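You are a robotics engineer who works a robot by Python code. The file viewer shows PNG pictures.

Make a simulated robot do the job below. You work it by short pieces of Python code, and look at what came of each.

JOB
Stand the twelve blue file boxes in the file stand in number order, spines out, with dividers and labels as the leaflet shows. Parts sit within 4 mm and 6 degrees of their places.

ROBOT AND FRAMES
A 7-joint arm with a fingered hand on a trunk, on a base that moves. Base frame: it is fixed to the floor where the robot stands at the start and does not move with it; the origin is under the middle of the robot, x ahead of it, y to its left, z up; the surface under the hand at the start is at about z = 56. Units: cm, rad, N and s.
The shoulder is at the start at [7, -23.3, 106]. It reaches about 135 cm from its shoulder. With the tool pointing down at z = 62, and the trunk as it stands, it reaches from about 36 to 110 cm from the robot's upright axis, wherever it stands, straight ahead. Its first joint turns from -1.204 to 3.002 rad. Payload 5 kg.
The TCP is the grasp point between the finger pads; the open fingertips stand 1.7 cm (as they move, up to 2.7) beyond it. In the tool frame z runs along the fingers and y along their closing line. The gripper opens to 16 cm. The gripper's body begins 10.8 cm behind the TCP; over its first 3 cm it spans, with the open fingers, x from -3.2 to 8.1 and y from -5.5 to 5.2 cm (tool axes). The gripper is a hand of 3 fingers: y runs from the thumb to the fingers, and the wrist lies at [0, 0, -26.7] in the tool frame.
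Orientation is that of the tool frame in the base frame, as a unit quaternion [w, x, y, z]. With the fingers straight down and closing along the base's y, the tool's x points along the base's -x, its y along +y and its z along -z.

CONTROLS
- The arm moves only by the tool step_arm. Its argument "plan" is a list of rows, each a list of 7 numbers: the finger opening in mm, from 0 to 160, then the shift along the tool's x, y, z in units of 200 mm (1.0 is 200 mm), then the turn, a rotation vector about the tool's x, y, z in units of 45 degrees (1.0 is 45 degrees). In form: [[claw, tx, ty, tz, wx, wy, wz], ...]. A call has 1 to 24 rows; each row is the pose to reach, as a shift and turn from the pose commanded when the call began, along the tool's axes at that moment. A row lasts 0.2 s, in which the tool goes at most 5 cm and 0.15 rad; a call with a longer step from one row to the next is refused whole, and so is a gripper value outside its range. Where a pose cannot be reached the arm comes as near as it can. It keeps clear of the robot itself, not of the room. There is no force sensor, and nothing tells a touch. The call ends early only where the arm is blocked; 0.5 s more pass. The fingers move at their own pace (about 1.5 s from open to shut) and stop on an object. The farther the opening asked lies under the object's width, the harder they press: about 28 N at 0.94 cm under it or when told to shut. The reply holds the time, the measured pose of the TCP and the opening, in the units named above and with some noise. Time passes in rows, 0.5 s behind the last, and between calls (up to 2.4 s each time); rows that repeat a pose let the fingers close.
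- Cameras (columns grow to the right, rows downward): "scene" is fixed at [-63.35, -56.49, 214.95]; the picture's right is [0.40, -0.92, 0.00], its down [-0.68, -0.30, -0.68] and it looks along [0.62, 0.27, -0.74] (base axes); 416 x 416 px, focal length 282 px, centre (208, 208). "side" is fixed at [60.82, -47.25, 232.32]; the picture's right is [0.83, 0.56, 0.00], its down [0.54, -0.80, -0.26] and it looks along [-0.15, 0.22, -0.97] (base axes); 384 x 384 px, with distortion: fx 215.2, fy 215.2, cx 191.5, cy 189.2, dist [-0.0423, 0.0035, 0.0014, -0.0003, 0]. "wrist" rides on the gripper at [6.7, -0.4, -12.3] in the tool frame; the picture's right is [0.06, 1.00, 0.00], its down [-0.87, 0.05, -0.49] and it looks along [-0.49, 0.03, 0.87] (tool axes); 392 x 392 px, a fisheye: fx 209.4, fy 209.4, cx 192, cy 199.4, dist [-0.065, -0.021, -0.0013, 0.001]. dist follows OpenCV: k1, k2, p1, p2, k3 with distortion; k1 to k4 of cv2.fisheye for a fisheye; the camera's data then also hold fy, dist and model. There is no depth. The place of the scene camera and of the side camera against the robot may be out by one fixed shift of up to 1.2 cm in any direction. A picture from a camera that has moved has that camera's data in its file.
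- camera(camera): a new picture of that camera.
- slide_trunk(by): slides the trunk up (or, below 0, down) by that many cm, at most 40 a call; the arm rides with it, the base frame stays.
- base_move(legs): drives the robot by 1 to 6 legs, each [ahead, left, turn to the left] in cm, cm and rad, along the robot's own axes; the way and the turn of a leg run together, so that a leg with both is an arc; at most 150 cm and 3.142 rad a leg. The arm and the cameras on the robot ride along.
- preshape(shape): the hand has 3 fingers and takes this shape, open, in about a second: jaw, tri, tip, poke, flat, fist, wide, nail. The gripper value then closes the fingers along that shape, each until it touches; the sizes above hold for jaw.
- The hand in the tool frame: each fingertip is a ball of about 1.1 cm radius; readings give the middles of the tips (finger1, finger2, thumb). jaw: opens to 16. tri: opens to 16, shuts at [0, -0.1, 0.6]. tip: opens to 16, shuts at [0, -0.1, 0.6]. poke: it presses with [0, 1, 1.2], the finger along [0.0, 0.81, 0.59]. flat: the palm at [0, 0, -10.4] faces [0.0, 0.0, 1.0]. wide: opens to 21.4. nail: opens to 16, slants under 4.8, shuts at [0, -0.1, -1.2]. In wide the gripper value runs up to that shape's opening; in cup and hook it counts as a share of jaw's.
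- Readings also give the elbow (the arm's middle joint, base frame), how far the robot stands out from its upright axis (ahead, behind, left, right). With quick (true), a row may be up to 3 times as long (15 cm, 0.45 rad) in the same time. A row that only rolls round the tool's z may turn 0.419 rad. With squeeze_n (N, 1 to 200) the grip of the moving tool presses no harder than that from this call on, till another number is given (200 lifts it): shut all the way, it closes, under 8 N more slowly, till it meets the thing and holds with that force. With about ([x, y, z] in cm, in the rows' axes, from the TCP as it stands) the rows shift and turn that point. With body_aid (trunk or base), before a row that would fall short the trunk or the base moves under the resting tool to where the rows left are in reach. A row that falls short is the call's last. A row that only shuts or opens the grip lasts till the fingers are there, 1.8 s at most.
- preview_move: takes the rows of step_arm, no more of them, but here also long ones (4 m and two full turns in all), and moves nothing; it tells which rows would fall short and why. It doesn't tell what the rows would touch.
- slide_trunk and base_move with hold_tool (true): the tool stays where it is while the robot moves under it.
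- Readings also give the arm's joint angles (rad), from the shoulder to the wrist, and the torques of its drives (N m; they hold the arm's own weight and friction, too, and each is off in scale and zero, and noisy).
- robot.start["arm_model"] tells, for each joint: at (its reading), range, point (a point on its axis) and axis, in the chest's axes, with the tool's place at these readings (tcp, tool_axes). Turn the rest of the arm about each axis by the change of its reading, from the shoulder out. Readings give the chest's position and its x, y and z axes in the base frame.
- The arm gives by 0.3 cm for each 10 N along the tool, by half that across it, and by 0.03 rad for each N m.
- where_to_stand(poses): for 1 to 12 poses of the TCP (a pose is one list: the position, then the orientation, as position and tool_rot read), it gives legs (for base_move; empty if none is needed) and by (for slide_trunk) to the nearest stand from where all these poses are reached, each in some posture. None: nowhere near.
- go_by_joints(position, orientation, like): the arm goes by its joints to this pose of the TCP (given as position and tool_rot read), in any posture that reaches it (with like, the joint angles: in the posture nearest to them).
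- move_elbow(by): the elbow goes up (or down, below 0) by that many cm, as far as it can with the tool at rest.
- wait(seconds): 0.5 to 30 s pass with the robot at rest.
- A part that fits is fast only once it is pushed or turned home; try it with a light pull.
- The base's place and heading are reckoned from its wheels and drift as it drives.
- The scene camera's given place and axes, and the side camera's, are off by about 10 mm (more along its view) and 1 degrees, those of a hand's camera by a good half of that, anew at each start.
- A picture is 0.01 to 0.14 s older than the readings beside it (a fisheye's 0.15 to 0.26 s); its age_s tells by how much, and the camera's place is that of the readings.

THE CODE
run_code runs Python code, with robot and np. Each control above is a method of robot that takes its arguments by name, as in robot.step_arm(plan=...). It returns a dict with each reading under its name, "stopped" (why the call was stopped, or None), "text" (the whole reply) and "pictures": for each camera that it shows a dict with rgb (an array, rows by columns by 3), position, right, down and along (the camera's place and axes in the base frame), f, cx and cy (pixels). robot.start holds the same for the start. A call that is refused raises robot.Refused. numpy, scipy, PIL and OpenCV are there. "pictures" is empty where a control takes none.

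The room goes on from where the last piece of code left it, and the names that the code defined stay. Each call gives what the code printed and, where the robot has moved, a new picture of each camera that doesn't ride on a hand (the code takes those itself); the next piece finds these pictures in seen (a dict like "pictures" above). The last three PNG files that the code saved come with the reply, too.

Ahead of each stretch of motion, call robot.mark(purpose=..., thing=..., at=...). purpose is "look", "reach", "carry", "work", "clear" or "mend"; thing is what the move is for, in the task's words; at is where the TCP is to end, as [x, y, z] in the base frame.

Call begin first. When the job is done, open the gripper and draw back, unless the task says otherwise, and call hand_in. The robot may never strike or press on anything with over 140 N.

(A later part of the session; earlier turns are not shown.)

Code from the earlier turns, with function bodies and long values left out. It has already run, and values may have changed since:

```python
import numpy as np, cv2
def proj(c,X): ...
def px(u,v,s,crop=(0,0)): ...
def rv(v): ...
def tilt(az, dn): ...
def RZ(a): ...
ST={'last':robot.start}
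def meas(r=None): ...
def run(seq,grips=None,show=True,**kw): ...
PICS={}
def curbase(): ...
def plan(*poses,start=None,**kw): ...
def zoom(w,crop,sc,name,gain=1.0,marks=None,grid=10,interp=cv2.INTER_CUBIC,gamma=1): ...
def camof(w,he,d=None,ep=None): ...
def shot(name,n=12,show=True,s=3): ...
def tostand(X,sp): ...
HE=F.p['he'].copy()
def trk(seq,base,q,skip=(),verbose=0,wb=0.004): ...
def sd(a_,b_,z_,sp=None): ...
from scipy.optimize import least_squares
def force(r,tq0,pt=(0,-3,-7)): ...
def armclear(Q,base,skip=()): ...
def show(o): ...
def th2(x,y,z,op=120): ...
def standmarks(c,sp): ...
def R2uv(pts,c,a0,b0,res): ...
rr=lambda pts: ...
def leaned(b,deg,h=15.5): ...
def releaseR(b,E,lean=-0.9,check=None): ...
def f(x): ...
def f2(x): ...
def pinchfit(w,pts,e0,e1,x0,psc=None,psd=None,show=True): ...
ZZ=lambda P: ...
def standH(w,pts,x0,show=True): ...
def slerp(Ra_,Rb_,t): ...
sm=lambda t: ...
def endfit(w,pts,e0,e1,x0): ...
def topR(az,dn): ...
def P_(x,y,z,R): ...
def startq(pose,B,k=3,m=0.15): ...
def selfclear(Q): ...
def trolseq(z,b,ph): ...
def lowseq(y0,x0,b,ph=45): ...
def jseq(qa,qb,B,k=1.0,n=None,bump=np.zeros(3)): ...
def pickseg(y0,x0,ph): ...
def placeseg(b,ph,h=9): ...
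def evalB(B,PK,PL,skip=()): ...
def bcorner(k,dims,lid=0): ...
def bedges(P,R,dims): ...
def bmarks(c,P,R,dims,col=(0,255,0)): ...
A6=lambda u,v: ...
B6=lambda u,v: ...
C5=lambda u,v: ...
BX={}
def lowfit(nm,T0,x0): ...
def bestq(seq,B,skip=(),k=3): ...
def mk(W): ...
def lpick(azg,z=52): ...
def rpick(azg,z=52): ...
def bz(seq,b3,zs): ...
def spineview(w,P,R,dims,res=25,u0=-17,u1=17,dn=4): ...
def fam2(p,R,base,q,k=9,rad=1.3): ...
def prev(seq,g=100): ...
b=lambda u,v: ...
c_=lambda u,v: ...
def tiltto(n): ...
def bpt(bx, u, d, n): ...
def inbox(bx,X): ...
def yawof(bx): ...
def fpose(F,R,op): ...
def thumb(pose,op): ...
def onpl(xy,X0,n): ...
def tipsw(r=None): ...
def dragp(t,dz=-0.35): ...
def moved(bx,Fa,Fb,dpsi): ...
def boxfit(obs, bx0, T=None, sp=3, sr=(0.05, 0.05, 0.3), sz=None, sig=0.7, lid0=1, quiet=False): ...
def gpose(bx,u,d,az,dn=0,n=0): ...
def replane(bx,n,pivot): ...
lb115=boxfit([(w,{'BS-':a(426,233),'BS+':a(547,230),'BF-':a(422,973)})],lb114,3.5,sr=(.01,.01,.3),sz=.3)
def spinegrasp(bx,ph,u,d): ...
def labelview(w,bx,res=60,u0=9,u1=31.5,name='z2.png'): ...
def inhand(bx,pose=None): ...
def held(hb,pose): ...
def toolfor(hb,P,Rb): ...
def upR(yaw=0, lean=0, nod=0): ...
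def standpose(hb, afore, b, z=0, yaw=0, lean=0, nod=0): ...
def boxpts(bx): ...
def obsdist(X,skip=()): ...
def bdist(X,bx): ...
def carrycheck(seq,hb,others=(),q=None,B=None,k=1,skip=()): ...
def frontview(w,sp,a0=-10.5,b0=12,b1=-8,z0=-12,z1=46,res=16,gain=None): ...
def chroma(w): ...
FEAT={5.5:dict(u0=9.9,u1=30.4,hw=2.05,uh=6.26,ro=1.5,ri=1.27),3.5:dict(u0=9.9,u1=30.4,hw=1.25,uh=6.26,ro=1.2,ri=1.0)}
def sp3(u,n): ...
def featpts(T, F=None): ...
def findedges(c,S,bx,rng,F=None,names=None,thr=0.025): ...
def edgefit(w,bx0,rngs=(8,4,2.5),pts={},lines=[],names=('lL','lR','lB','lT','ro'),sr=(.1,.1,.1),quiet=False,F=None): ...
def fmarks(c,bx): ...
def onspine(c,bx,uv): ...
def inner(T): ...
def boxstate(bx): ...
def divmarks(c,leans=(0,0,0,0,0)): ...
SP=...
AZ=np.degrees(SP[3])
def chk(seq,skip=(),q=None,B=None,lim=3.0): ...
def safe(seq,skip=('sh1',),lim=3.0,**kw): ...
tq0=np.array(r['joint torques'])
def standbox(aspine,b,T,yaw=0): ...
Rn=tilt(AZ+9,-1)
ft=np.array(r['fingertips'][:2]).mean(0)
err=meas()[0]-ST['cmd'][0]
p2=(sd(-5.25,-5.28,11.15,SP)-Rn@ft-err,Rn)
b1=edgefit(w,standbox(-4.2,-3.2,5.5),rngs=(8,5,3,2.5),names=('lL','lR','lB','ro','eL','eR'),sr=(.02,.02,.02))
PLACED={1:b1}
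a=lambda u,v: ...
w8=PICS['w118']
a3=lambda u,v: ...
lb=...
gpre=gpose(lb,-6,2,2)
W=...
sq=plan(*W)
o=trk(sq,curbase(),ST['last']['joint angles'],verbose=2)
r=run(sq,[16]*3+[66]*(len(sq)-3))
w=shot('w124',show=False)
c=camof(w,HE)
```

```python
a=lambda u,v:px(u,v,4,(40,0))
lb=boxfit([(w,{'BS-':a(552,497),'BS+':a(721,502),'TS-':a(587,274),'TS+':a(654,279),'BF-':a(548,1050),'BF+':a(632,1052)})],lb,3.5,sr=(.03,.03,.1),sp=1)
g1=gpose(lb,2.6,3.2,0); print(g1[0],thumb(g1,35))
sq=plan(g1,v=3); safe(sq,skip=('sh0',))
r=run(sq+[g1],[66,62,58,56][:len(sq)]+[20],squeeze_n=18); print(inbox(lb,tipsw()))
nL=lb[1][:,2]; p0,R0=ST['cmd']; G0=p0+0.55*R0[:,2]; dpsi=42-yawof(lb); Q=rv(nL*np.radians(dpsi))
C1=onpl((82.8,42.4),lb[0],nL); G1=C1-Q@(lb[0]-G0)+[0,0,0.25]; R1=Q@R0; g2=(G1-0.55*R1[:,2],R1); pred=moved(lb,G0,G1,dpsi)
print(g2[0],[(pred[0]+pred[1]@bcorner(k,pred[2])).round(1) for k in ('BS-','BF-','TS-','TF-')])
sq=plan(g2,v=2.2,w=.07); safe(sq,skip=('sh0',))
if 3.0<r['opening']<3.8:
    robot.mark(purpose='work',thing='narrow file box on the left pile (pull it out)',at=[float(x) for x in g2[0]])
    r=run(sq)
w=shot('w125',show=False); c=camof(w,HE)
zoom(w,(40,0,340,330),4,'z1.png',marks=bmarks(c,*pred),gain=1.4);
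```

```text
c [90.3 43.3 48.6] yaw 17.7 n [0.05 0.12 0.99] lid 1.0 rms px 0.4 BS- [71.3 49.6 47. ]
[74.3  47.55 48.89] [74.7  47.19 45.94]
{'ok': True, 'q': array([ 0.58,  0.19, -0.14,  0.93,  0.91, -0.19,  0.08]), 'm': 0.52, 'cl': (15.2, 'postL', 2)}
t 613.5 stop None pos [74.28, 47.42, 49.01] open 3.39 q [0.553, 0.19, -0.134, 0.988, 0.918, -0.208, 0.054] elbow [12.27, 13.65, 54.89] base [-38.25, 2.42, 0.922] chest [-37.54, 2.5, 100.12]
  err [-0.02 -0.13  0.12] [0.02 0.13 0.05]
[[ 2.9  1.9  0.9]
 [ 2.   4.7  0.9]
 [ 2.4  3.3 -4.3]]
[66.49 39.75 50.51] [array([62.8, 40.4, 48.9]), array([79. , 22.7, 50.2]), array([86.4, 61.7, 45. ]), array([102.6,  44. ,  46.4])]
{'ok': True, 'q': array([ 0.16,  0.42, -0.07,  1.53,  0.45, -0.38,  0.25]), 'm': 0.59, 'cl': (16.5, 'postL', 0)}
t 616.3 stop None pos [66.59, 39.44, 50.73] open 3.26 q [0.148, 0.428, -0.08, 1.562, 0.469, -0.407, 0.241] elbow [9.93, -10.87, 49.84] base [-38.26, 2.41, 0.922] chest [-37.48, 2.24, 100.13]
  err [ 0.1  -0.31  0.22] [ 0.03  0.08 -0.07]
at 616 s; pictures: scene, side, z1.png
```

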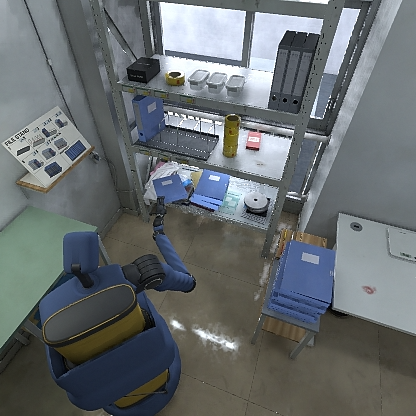

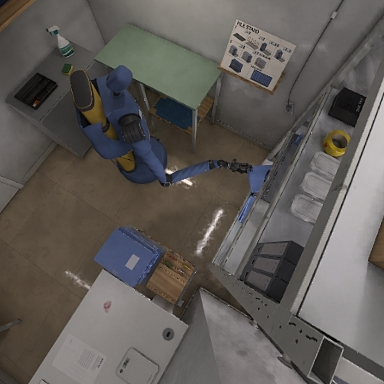

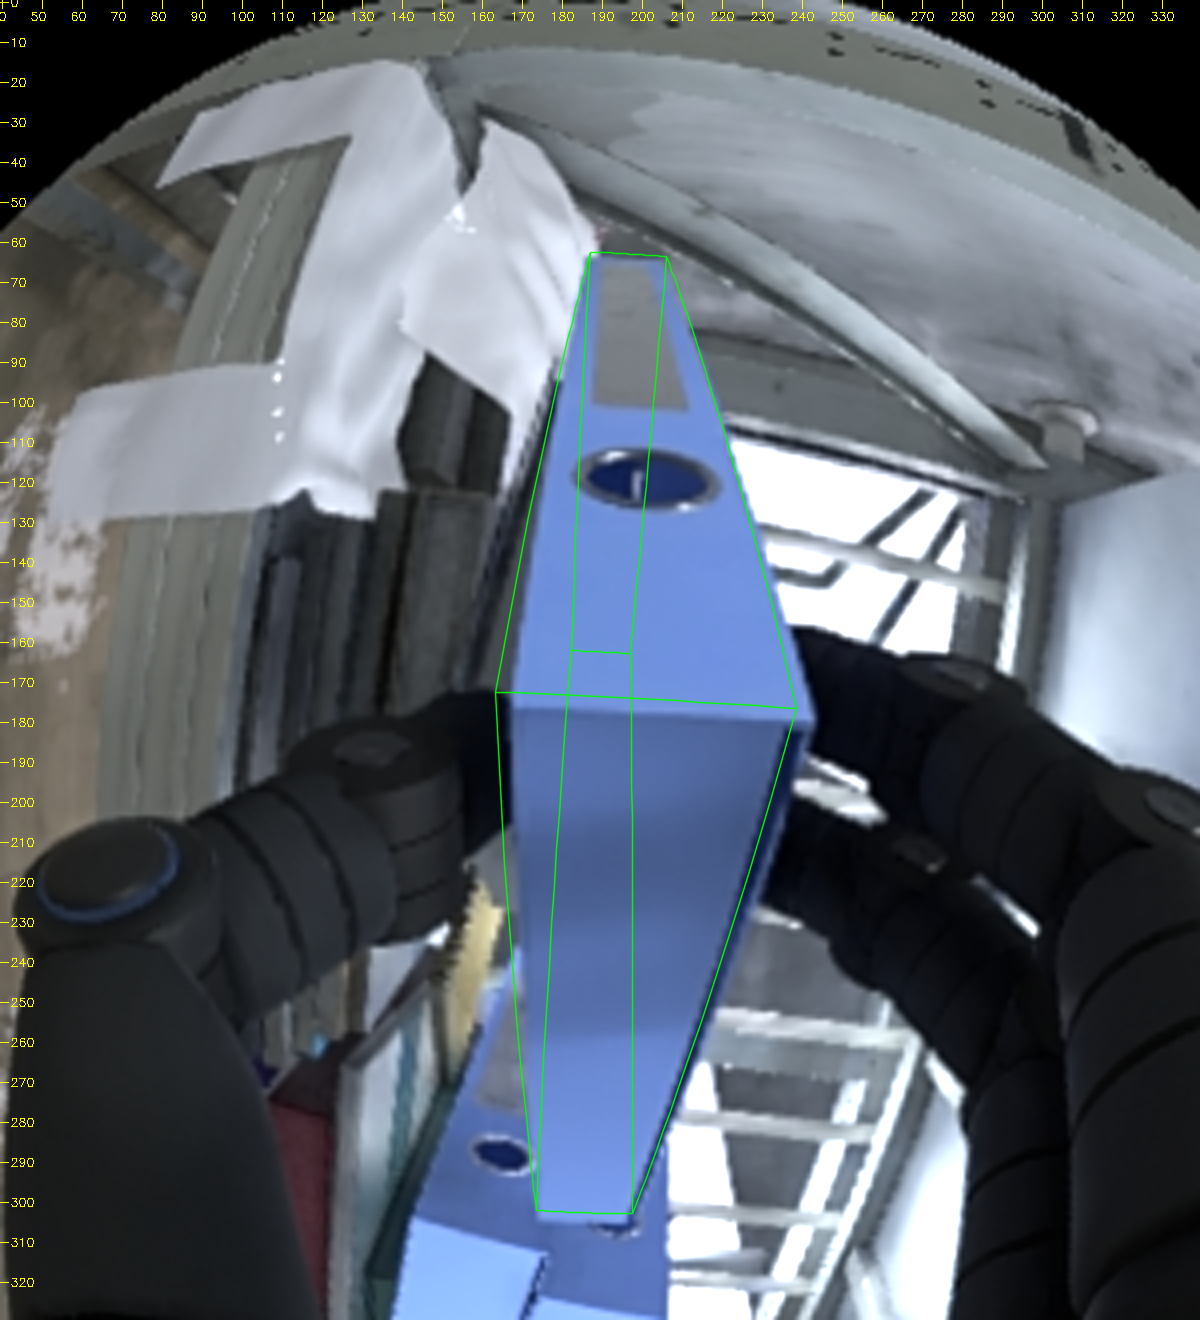

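```python
lb2=boxfit([(w,{'BS-':a(512,706),'BS+':a(816,721),'TS-':a(588,254),'TS+':a(666,259),'BF-':a(538,1221),'BF+':a(630,1223)})],pred,3.5,sr=(.03,.03,.1),sp=1)
r=run([ST['cmd']],[62]); 
w=shot('w126',show=False); c=camof(w,HE)
zoom(w,(40,0,340,330),4,'z1.png',marks=bmarks(c,*lb2),gain=1.4);
```

```text
c [82.6 42.1 49.4] yaw 41.7 n [0.06 0.12 0.99] lid 1.0 rms px 0.3 BS- [62.6 40.3 49.1]
t 617.6 stop None pos [66.59, 39.44, 50.76] open 6.3 q [0.148, 0.428, -0.08, 1.562, 0.469, -0.407, 0.241] elbow [9.93, -10.87, 49.84] base [-38.26, 2.42, 0.922] chest [-37.49, 2.24, 100.13]
  err [ 0.1  -0.31  0.25] [ 0.03  0.08 -0.07]
at 618 s; pictures: scene, side, z1.png
```

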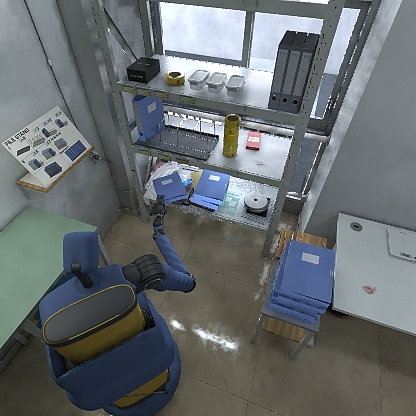

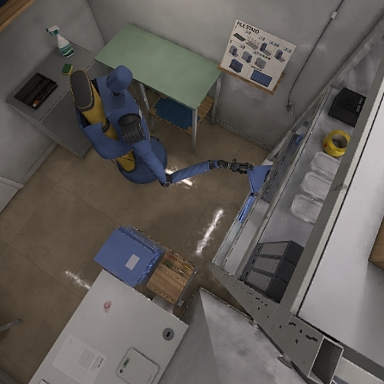

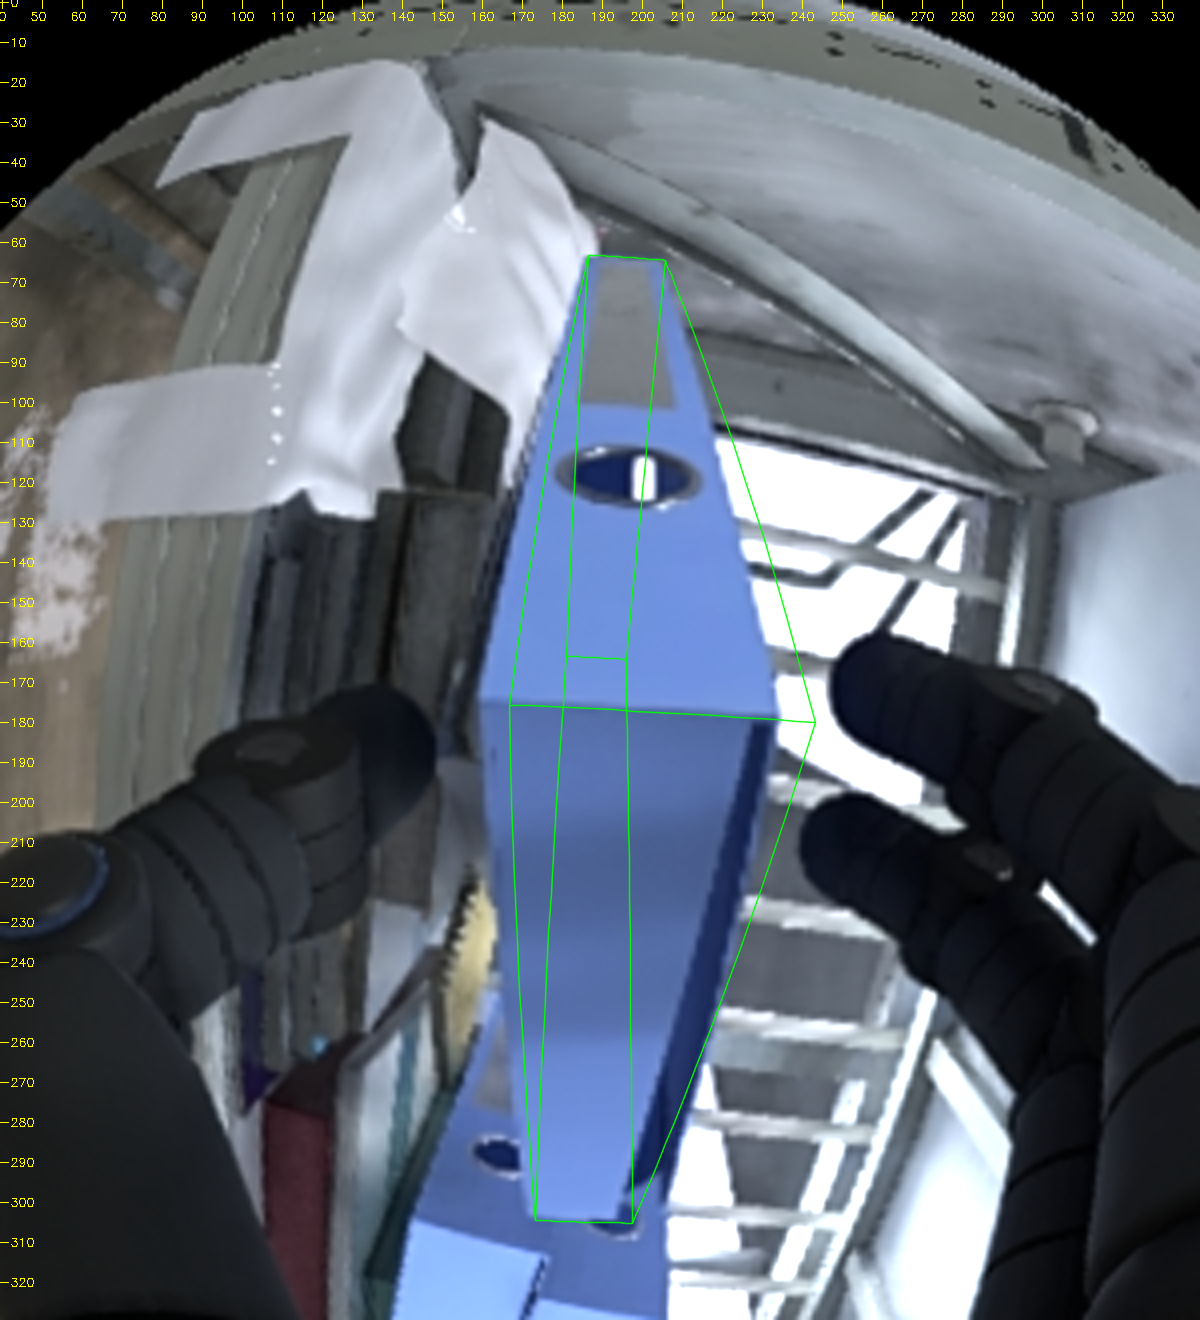

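```python
lb2=boxfit([(w,{'BS-':a(478,699),'BS+':a(779,714),'TS-':a(587,254),'TS+':a(665,259),'BF-':a(531,1219),'BF+':a(620,1221)})],lb2,3.5,sr=(.03,.03,.1),sp=1)
bx=lb2; w1=spinegrasp(bx,52,5.5,2.2); w2=spinegrasp(bx,37,12,0.3)
sq=plan(w1,w2,v=3,w=.11); safe(sq,skip=('sh0',))
robot.mark(purpose='reach',thing='spine of the narrow file box on the left pile',at=[float(x) for x in spinegrasp(bx,37,11,2.8)[0]])
r=run(sq,62)
w=shot('w127',n=24,show=False); c=camof(w,HE)
zoom(w,(100,0,300,330),4,'z1.png',marks=bmarks(c,*bx)+fmarks(c,bx),gain=1.3)
labelview(w,bx,res=90,u0=18);
```

```text
c [82.7 42.2 49.2] yaw 41.7 n [0.05 0.12 0.99] lid 1.0 rms px 0.5 BS- [62.7 40.3 48.7]
{'ok': True, 'q': array([ 0.7 ,  0.08, -0.1 ,  0.72,  1.13, -0.07,  0.07]), 'm': 0.34, 'cl': (12.0, 'green', 7)}
t 619.7 stop None pos [71.5, 48.21, 49.04] open 6.24 q [0.672, 0.084, -0.103, 0.78, 1.138, -0.087, 0.04] elbow [10.98, 21.65, 59.0] base [-38.26, 2.41, 0.922] chest [-37.55, 2.54, 100.13]
  err [ 0.13 -0.09 -0.03] [-0.14  0.03 -0.04]
at 620 s; pictures: scene, side, z1.png, z2.png
```

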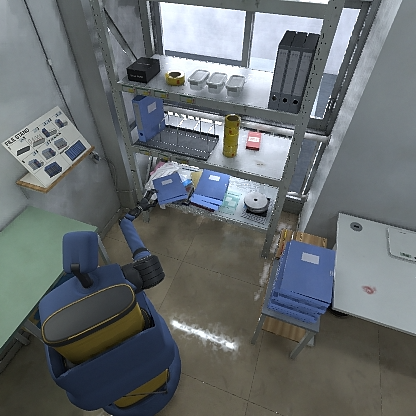

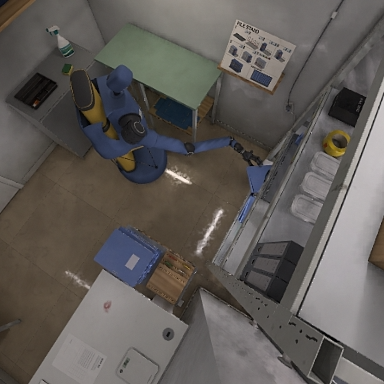

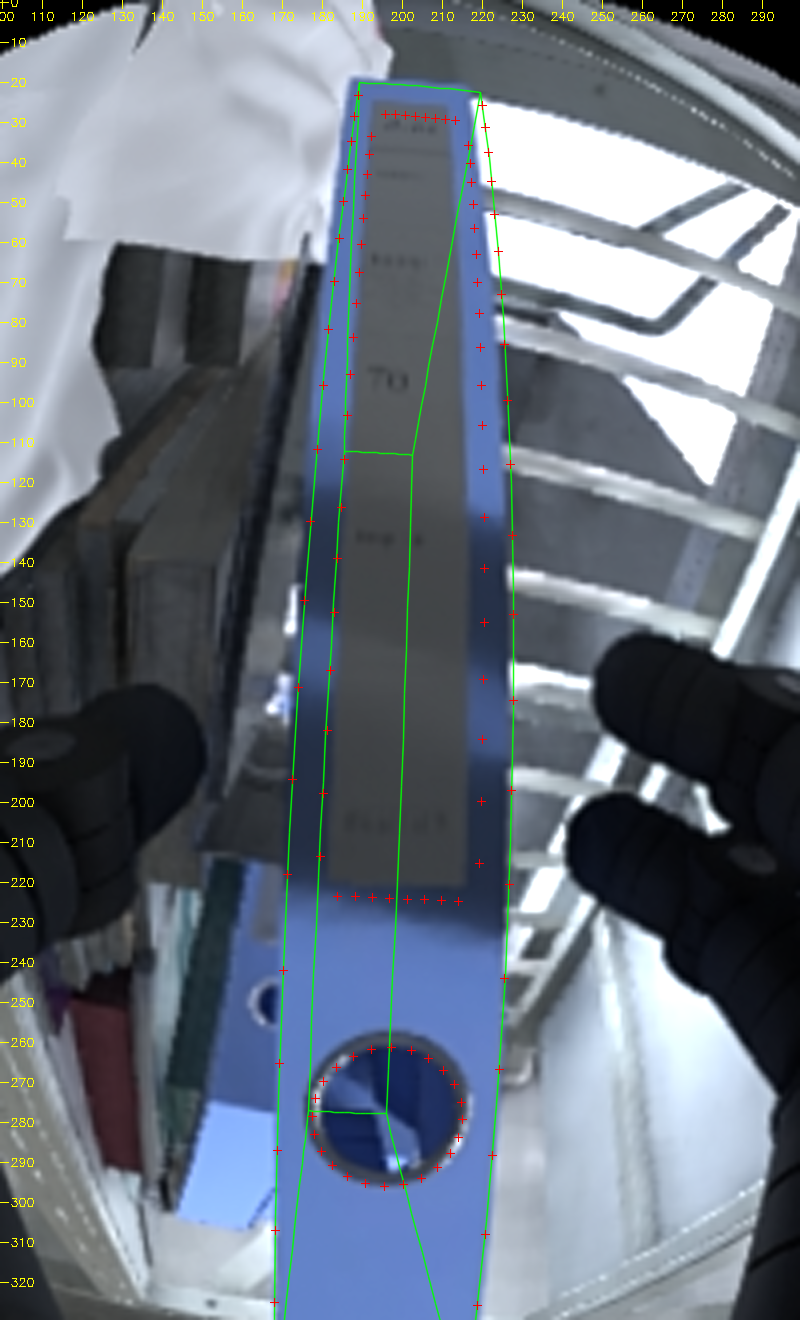

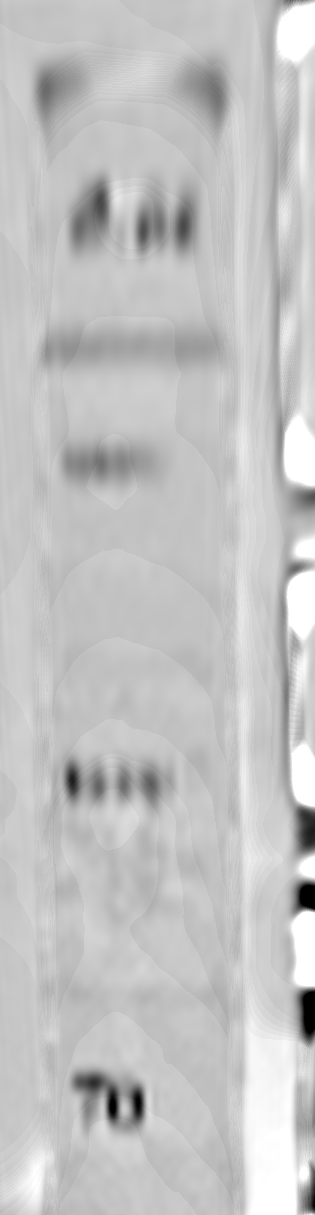

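```python
a=lambda u,v:px(u,v,4,(100,0))
bx=edgefit(w,lb2,names=('eL','eR'),pts={'TS-':a(351,77),'TS+':a(472,88)},sr=(.01,.01,.005),rngs=(5,3)); E=findedges(c,chroma(w),bx,5)
for nm,(ok,U,N) in E.items():
    X=onspine(c,bx,U[ok]); print(nm,ok.sum(),np.median(X,0).round(3),X.std(0).round(2))
X=onspine(c,bx,E['ro'][1][E['ro'][0]]); o_=least_squares(lambda x:np.hypot(X[:,0]-x[0],X[:,1]-x[1])-x[2],[6.2,0,1.5],loss='soft_l1',f_scale=.03); print(o_.x)
w6=PICS['w126']; c6=camof(w6,HE); a6=lambda u,v:px(u,v,4,(40,0)); print('w126 label bottom, ring',onspine(c6,lb2,[a6(630,407),a6(630,445),a6(630,507)]))
```

```text
d(u,v,n) [ 0.27  0.19 -0.08] rot(u,v,n) [ 0.32  0.58 -0.43] sd deg [0.66 0.06 0.35] {'eL': (18, 0.2), 'eR': (21, 0.2)}
lL 19 [19.3  -1.02] [5.47 0.02]
lR 19 [19.27  1.03] [5.45 0.03]
lB 8 [ 9.64 -0.  ] [0.01 0.62]
lT 8 [30.27  0.01] [0.04 0.64]
ro 24 [ 6.13 -0.  ] [0.88 0.9 ]
eL 17 [17.5  -1.74] [9.15 0.04]
eR 21 [16.01  1.74] [9.07 0.04]
[6.04 0.06 1.28]
w126 label bottom, ring [[9.82 0.05]
 [7.61 0.03]
 [4.93 0.02]]
at 620 s; pictures: none, as the robot has not moved
```

```python
FEAT[3.5]=dict(u0=9.70,u1=30.3,hw=1.025,uh=6.11,ro=1.28,ri=1.05)
bx=edgefit(w,bx,names=('lL','lR','lB','lT','ro','eL','eR'),sr=(.01,.02,.02),rngs=(4,3,2.5))
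gL=spinegrasp(bx,37,11,2.9); sq=plan(gL,v=2); safe(sq,skip=('sh0',))
r=run(sq+[gL],[58]*len(sq)+[12],squeeze_n=200); print(r['fingertips']); print(inbox(bx,tipsw()))
hb=inhand(bx); p0,R0=ST['cmd']; pre=standpose(hb,-13,-10,2.2); print(pre[0])
W=[P_(*(p0+[-1.5,-0.5,4]),R0),P_(55,34,61,slerp(R0,pre[1],.08)),P_(43,29,73,slerp(R0,pre[1],.48)),P_(45,39,93,slerp(R0,pre[1],.92)),pre]
sq=plan(*W); o=carrycheck(sq,hb,[BX['RT'],BX['RB']],k=2)
w=shot('w128',show=False); c=camof(w,HE); b_=edgefit(w,bx,names=('lL','lR','lB','lT','ro','eL','eR'),sr=(.01,.05,.05),rngs=(6,3,2.5)); hb=inhand(b_,w['tp'])
zoom(w,(100,0,300,380),3,'z1.png',marks=bmarks(c,*b_),gain=1.5); zoom(w,(160,240,240,320),10,'z2.png',marks=bmarks(c,*b_),gain=2.5);
```

```text
d(u,v,n) [-0.07 -0.    0.02] rot(u,v,n) [0.11 0.12 0.05] sd deg [0.56 0.04 0.13] {'lL': (20, -0.0), 'lR': (20, 0.1), 'lB': (8, -0.1), 'lT': (8, 0.1), 'ro': (24, -0.1), 'eL': (18, 0.1), 'eR': (21, 0.4)}
{'ok': True, 'q': array([ 0.67,  0.1 , -0.09,  0.78,  1.11, -0.11,  0.04]), 'm': 0.35, 'cl': (12.6, 'green', 0)}
t 622.0 stop None pos [72.67, 45.81, 49.19] open 3.13 q [0.649, 0.115, -0.115, 0.824, 1.136, -0.134, 0.031] elbow [11.81, 19.77, 58.18] base [-38.25, 2.41, 0.922] chest [-37.53, 2.53, 100.11]
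  err [ 0.29 -0.15 -0.02] [-0.16 -0.28 -0.05]
[[1.44, 2.56, 0.58], [-1.53, 2.54, 0.66], [-0.06, -2.55, 0.44]]
[[12.3  2.4  0.8]
 [10.   4.2  0.8]
 [11.   3.2 -4.3]]
[ 51.78  50.78 105.17]
{'ok': True, 'q': array([ 0.61,  0.11, -0.17,  1.77,  0.83, -0.01,  1.06]), 'm': 0.25, 'cl': (7.7, 'green', 8)}
0 [72. 46. 51.] (4.6, 'postL') [4.9, 3.1] [ 0.64  0.11 -0.1   0.87  1.13 -0.14 -0.01]
2 [66. 42. 56.] (7.5, 'postL') [6.1, 6.4] [ 0.5   0.12 -0.11  1.23  1.19 -0.24 -0.19]
4 [59. 37. 59.] (12.1, 'postL') [6.8, 7.7] [ 0.34  0.12 -0.11  1.53  1.22 -0.27 -0.27]
6 [53. 33. 63.] (17.1, 'sh1') [9.9, 11.8] [ 0.21  0.11 -0.12  1.79  1.22 -0.28 -0.28]
8 [47. 31. 67.] (10.4, 'sh1') [15.2, 17.8] [ 0.09  0.13 -0.15  1.99  1.16 -0.26 -0.09]
10 [44. 29. 70.] (5.7, 'sh1') [19.5, 22.3] [ 0.02  0.16 -0.17  2.1   1.1  -0.22  0.14]
12 [43. 29. 75.] (5.9, 'sh1') [21.4, 24.0] [ 0.01  0.19 -0.17  2.16  1.04 -0.2   0.38]
14 [43. 31. 80.] (7.2, 'sh1') [21.9, 24.4] [ 0.06  0.2  -0.16  2.16  0.98 -0.15  0.61]
16 [44. 35. 86.] (10.1, 'sh1') [26.2, 29.2] [ 0.15  0.19 -0.16  2.11  0.92 -0.08  0.82]
18 [45. 39. 93.] (10.1, 'sh1') [34.8, 37.5] [ 0.29  0.17 -0.18  2.04  0.89 -0.03  0.95]
20 [ 48.  45. 100.] (7.0, 'sh1') [43.0, 45.6] [ 0.45  0.13 -0.17  1.93  0.86 -0.02  1.02]
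22 [ 51.  50. 104.] (3.6, 'sh1') [49.6, 52.0] [ 0.58  0.11 -0.16  1.8   0.83 -0.01  1.05]
d(u,v,n) [-0.13 -0.09  0.02] rot(u,v,n) [-0.19 -0.39  0.9 ] sd deg [0.58 0.03 0.11] {'lL': (20, 0.1), 'lR': (20, 0.1), 'lB': (8, 0.3), 'lT': (8, -0.1), 'ro': (24, 0.3), 'eL': (17, 0.0), 'eR': (19, 0.2)}
at 622 s; pictures: scene, side, z1.png, z2.png
```

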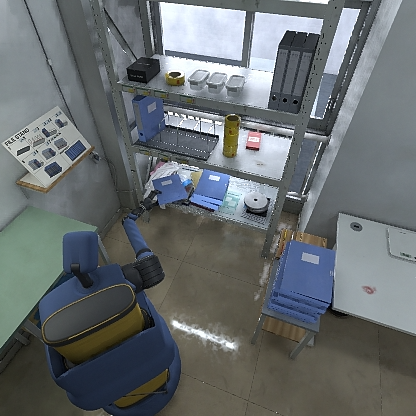

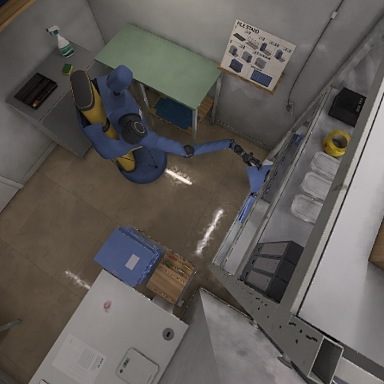

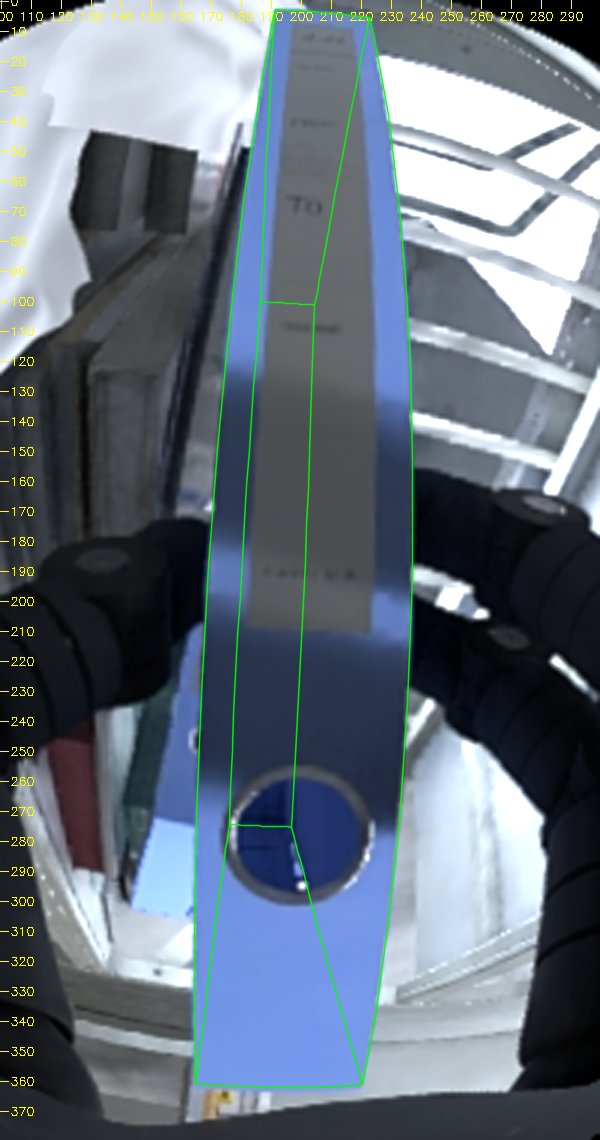

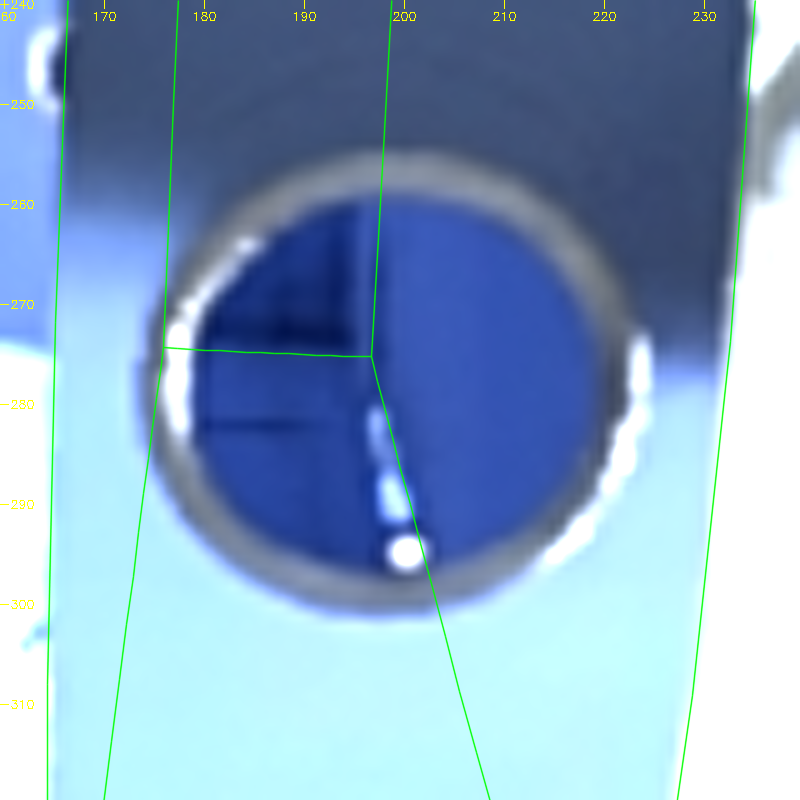

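```python
pre=standpose(hb,-13,-10,3.0); W[-1]=pre; sq=plan(*W); safe(sq)
robot.mark(purpose='carry',thing='narrow file box from the left pile',at=[float(x) for x in standpose(hb,15.7,-8,0)[0]])
r=run(sq); print(armclear(np.array(r['joint angles']),curbase()))
def handfit(name,hb,corner=None,rngs=(14,8,4,2.5),show_=True,extra=[]):
    w=PICS[name] if name in PICS else shot(name,show=False); c=camof(w,HE); T=hb[2][2]
    b_=edgefit(w,held(hb,w['tp']),rngs=rngs,names=('lL','lR','lB','ro','eL','eR') if T>5 else ('lL','lR','lB','lT','ro'),sr=(.1 if corner else .005,.05,.15),pts={inner(T):corner} if corner else {}); boxstate(b_)
    if show_:
        ic=proj(c,b_[0]+b_[1]@np.array(inner(T)))[0]; print('inner corner pred',ic.round(1))
        zoom(w,(0,0,392,392),3,'z1.png',marks=bmarks(c,*b_)+standmarks(c,SP)+divmarks(c,(0,3,3,3,-3))+sum([bmarks(c,*p_,col=(255,255,0)) for p_ in extra],[]),gain=1.2,grid=20)
        x0,y0=int(ic[0])-35,int(ic[1])-35; zoom(w,(x0,y0,x0+70,y0+70),10,'z2.png',marks=[(ic,(255,0,0))],gain=2.3)
    return b_,inhand(b_,w['tp'])
b_,hb2=handfit('w129',hb,extra=[PLACED[1]])
```

```text
{'ok': True, 'q': array([ 0.62,  0.1 , -0.17,  1.78,  0.83, -0.04,  1.03]), 'm': 0.25, 'cl': (7.7, 'green', 8)}
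t 627.9 stop None pos [51.77, 50.57, 106.09] open 3.1 q [0.613, 0.07, -0.133, 1.81, 0.798, -0.04, 0.991] elbow [8.58, 20.15, 56.33] base [-38.25, 2.42, 0.922] chest [-37.58, 2.53, 100.1]
  err [ 0.09 -0.23  0.06] [-0.17  0.42  0.2 ]
(array([8.55]), array([14]))
d(u,v,n) [0.21 0.06 0.11] rot(u,v,n) [-0.04  1.18 -3.44] sd deg [0.29 0.04 0.11] {'lL': (20, 0.3), 'lR': (20, 0.2), 'lB': (8, 0.2), 'lT': (8, -0.1), 'ro': (24, 0.0)}
centre [-24.53 -10.13  18.39] fore-bottom [-13.64 -10.51   1.62] spine-bottom [-37.58 -10.53   3.24] yaw 0.1 lean -1.4 nod 3.9
inner corner pred [197.5 282.2]
at 628 s; pictures: scene, side, z1.png, z2.png
```

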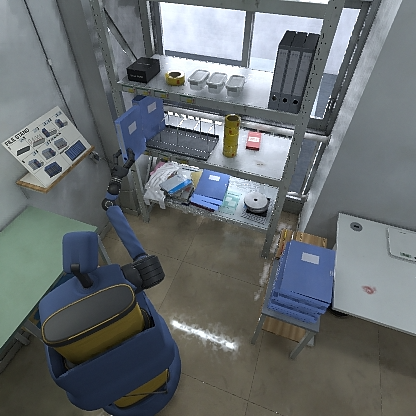

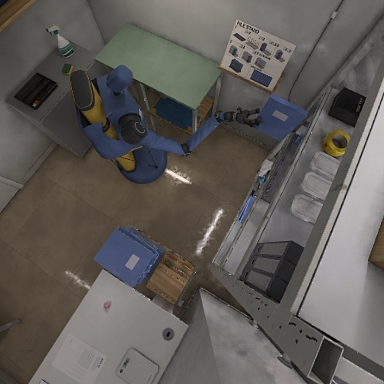

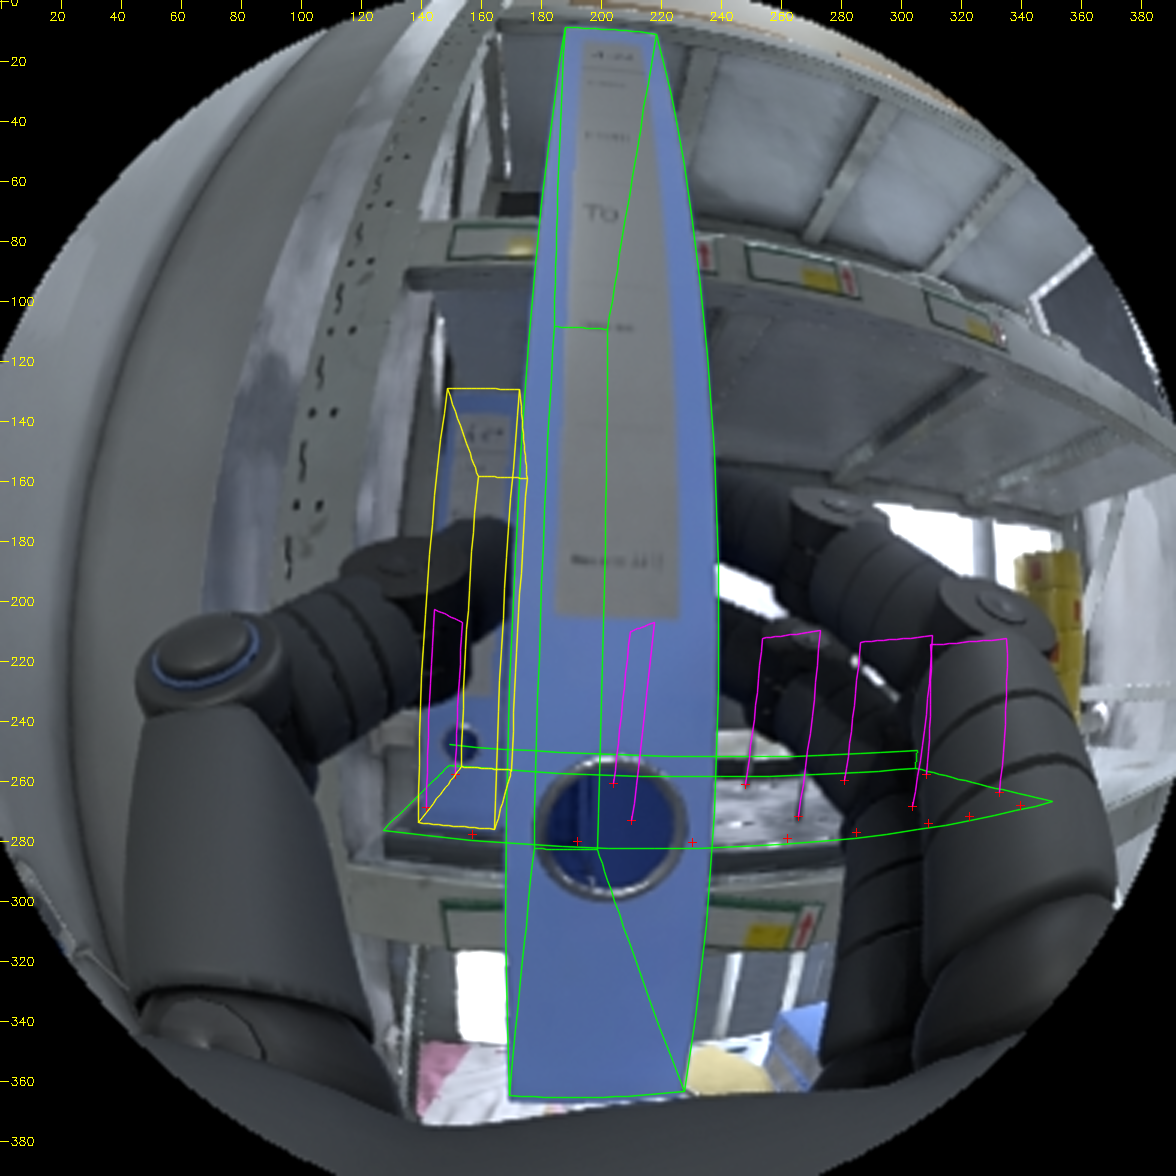

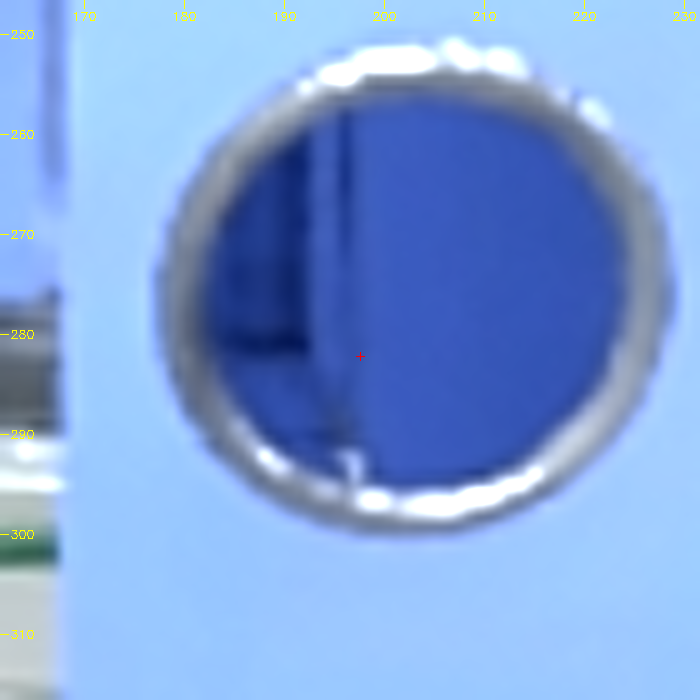

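```python
b_,hb=handfit('w129',hb2,corner=(192.5,281.7),rngs=(4,2.5),show_=False)
def thumbdepth(hb): return float(12-((np.array(ST['last']['fingertips'][2])-hb[0])@hb[1])[1])
dth=thumbdepth(hb); print('thumb depth',dth); afin=-5.35-dth+24; print(afin)
W=[standpose(hb,-6,-9.9,1.9,nod=-.5),standpose(hb,4,-9.5,1.2,nod=-.8),standpose(hb,11,-8.4,0.9,nod=-1),standpose(hb,afin-1.2,-8.05,0.8,nod=-1)]
sq=plan(*W,v=3.8); safe(sq); r=run(sq)
b_,hb2=handfit('w130',hb,extra=[PLACED[1]]); print(tostand(tipsw(),SP))
```

```text
d(u,v,n) [ 0. -0.  0.] rot(u,v,n) [1.99 0.01 0.05] sd deg [0.12 0.04 0.09] {'lL': (20, 0.3), 'lR': (20, 0.3), 'lB': (8, 0.2), 'lT': (8, -0.3), 'ro': (24, 0.1)}
centre [-24.55  -9.72  18.39] fore-bottom [-13.65  -9.68   1.62] spine-bottom [-37.58 -10.54   3.24] yaw 2.0 lean -1.4 nod 3.8
thumb depth 3.090792830017799
15.559207169982201
{'ok': True, 'q': array([ 0.93,  0.2 , -0.01,  1.01,  0.67,  0.33,  1.42]), 'm': 0.49, 'cl': (7.9, 'postL', 8)}
t 630.4 stop None pos [78.78, 54.85, 103.32] open 3.09 q [0.918, 0.195, 0.012, 1.063, 0.653, 0.314, 1.375] elbow [21.23, 24.27, 69.48] base [-38.26, 2.41, 0.922] chest [-37.45, 2.59, 99.92]
  err [ 0.13  0.06 -0.09] [-0.16  0.17 -0.07]
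d(u,v,n) [ 0.06  0.07 -0.23] rot(u,v,n) [-0.17 -0.47 -1.18] sd deg [0.35 0.05 0.12] {'lL': (20, 0.5), 'lR': (20, 0.4), 'lB': (8, 0.3), 'lT': (8, -0.4), 'ro': (24, 0.0)}
centre [ 2.33 -7.86 16.33] fore-bottom [14.22 -7.83  0.25] spine-bottom [-9.78 -7.76  0.41] yaw -0.2 lean 0.2 nod 0.4
inner corner pred [191.2 284.8]
[[ -7.62 -10.38  12.64]
 [ -5.74 -10.47  10.31]
 [ -6.63  -5.39  11.41]]
at 630 s; pictures: scene, side, z1.png, z2.png
```

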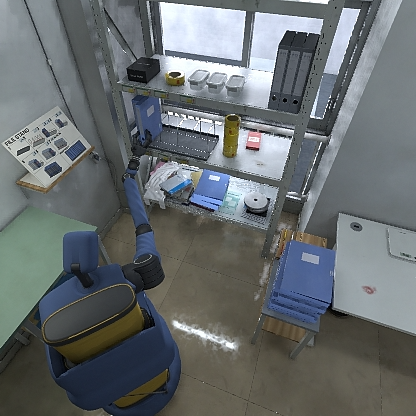

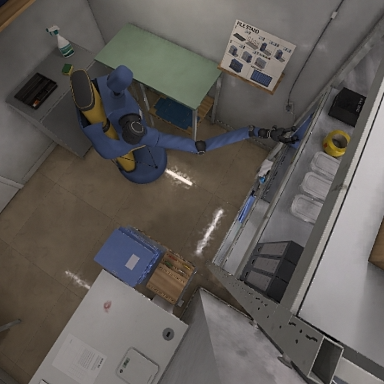

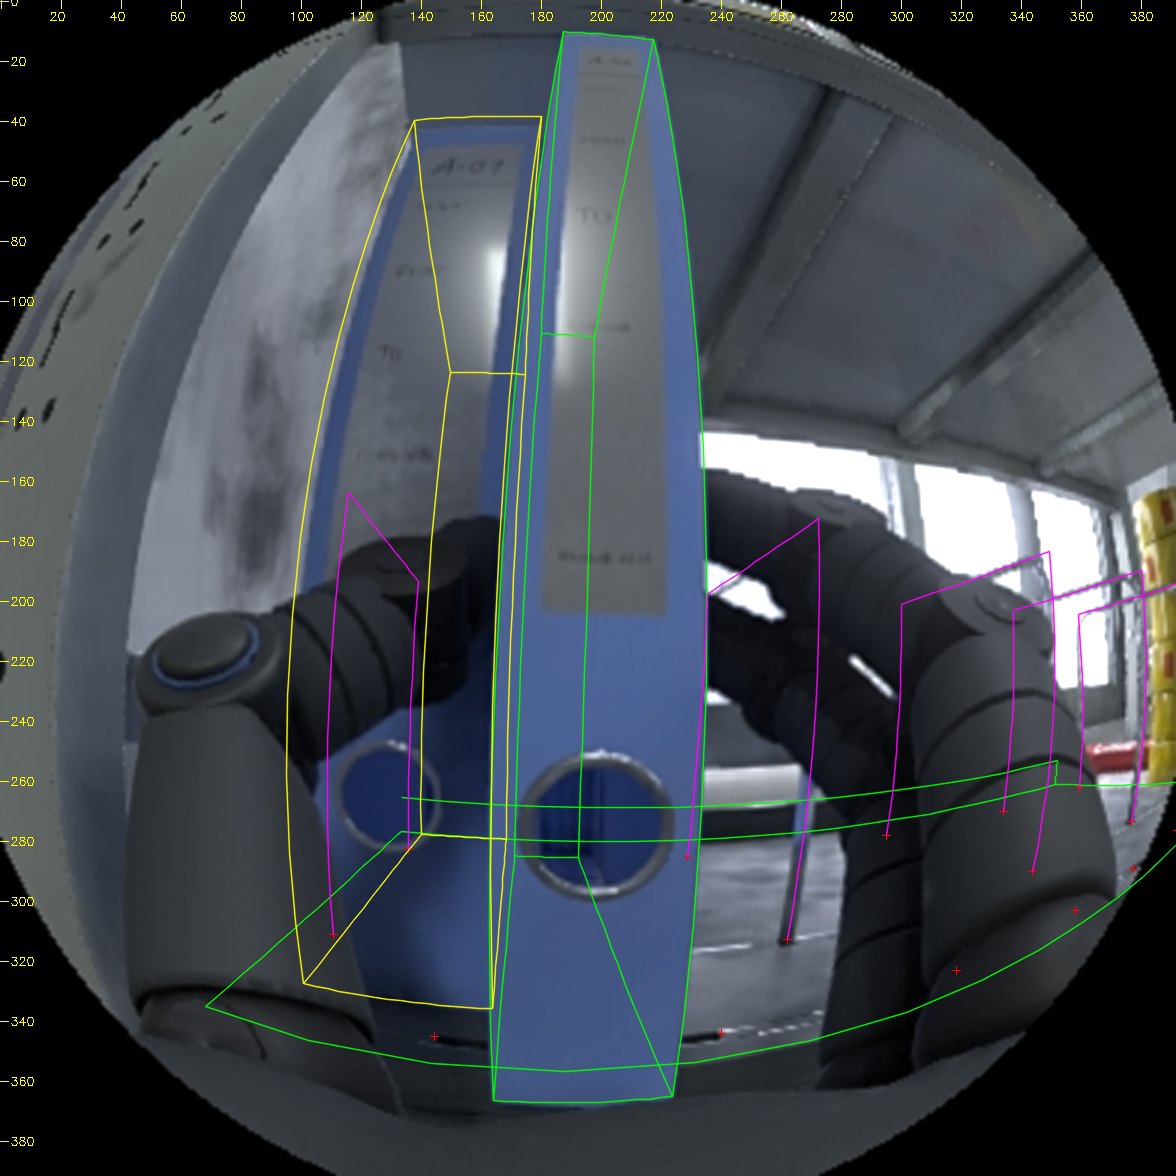

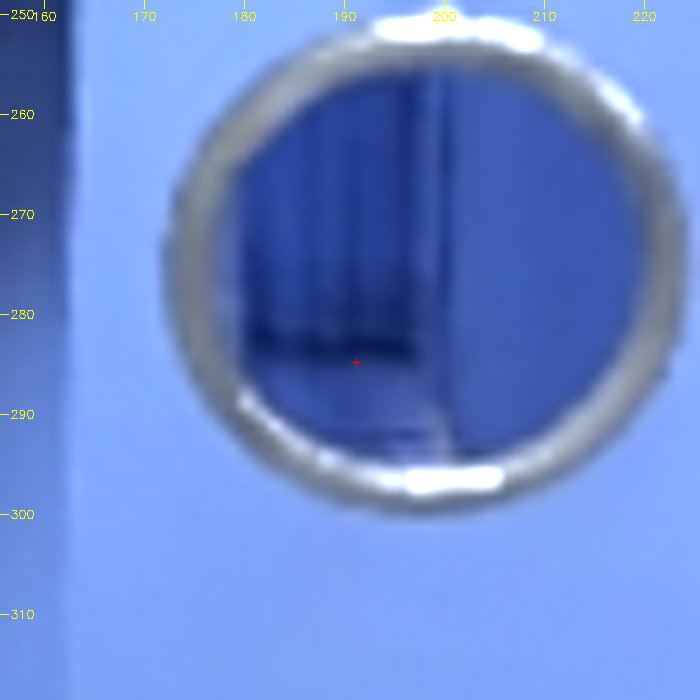

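```python
b_,hb=handfit('w130',hb2,corner=(197.2,284.2),rngs=(4,2.5),show_=False)
w=PICS['w130']; c=camof(w,HE)
b1n=edgefit(w,standbox(-4.2,-3.4,5.5),rngs=(8,5,3),names=('lL','lR','lT','ro'),sr=(.02,.02,.02)); boxstate(b1n)
zoom(w,(80,20,250,370),4,'z1.png',marks=bmarks(c,*b1n)+fmarks(c,b1n)+standmarks(c,SP),gain=1.8);
```

```text
d(u,v,n) [-0.   -0.02 -0.  ] rot(u,v,n) [-2.4   0.    0.12] sd deg [0.12 0.04 0.11] {'lL': (20, 0.5), 'lR': (20, 0.4), 'lB': (8, 0.2), 'lT': (8, -0.3), 'ro': (24, 0.1)}
centre [ 2.33 -8.36 16.35] fore-bottom [14.24 -8.84  0.3 ] spine-bottom [-9.73 -7.76  0.41] yaw -2.6 lean 0.2 nod 0.3
d(u,v,n) [-0.15  0.02 -0.35] rot(u,v,n) [0.72 0.03 0.  ] sd deg [0.93 0.08 0.26] {'lL': (17, 0.2), 'lR': (17, 0.1), 'lT': (8, -0.1), 'ro': (24, -0.1)}
centre [ 7.78 -2.9  15.85] fore-bottom [19.78 -2.76 -0.14] spine-bottom [-4.22 -3.06 -0.15] yaw 0.7 lean -0.0 nod -0.0
at 630 s; pictures: z1.png
```

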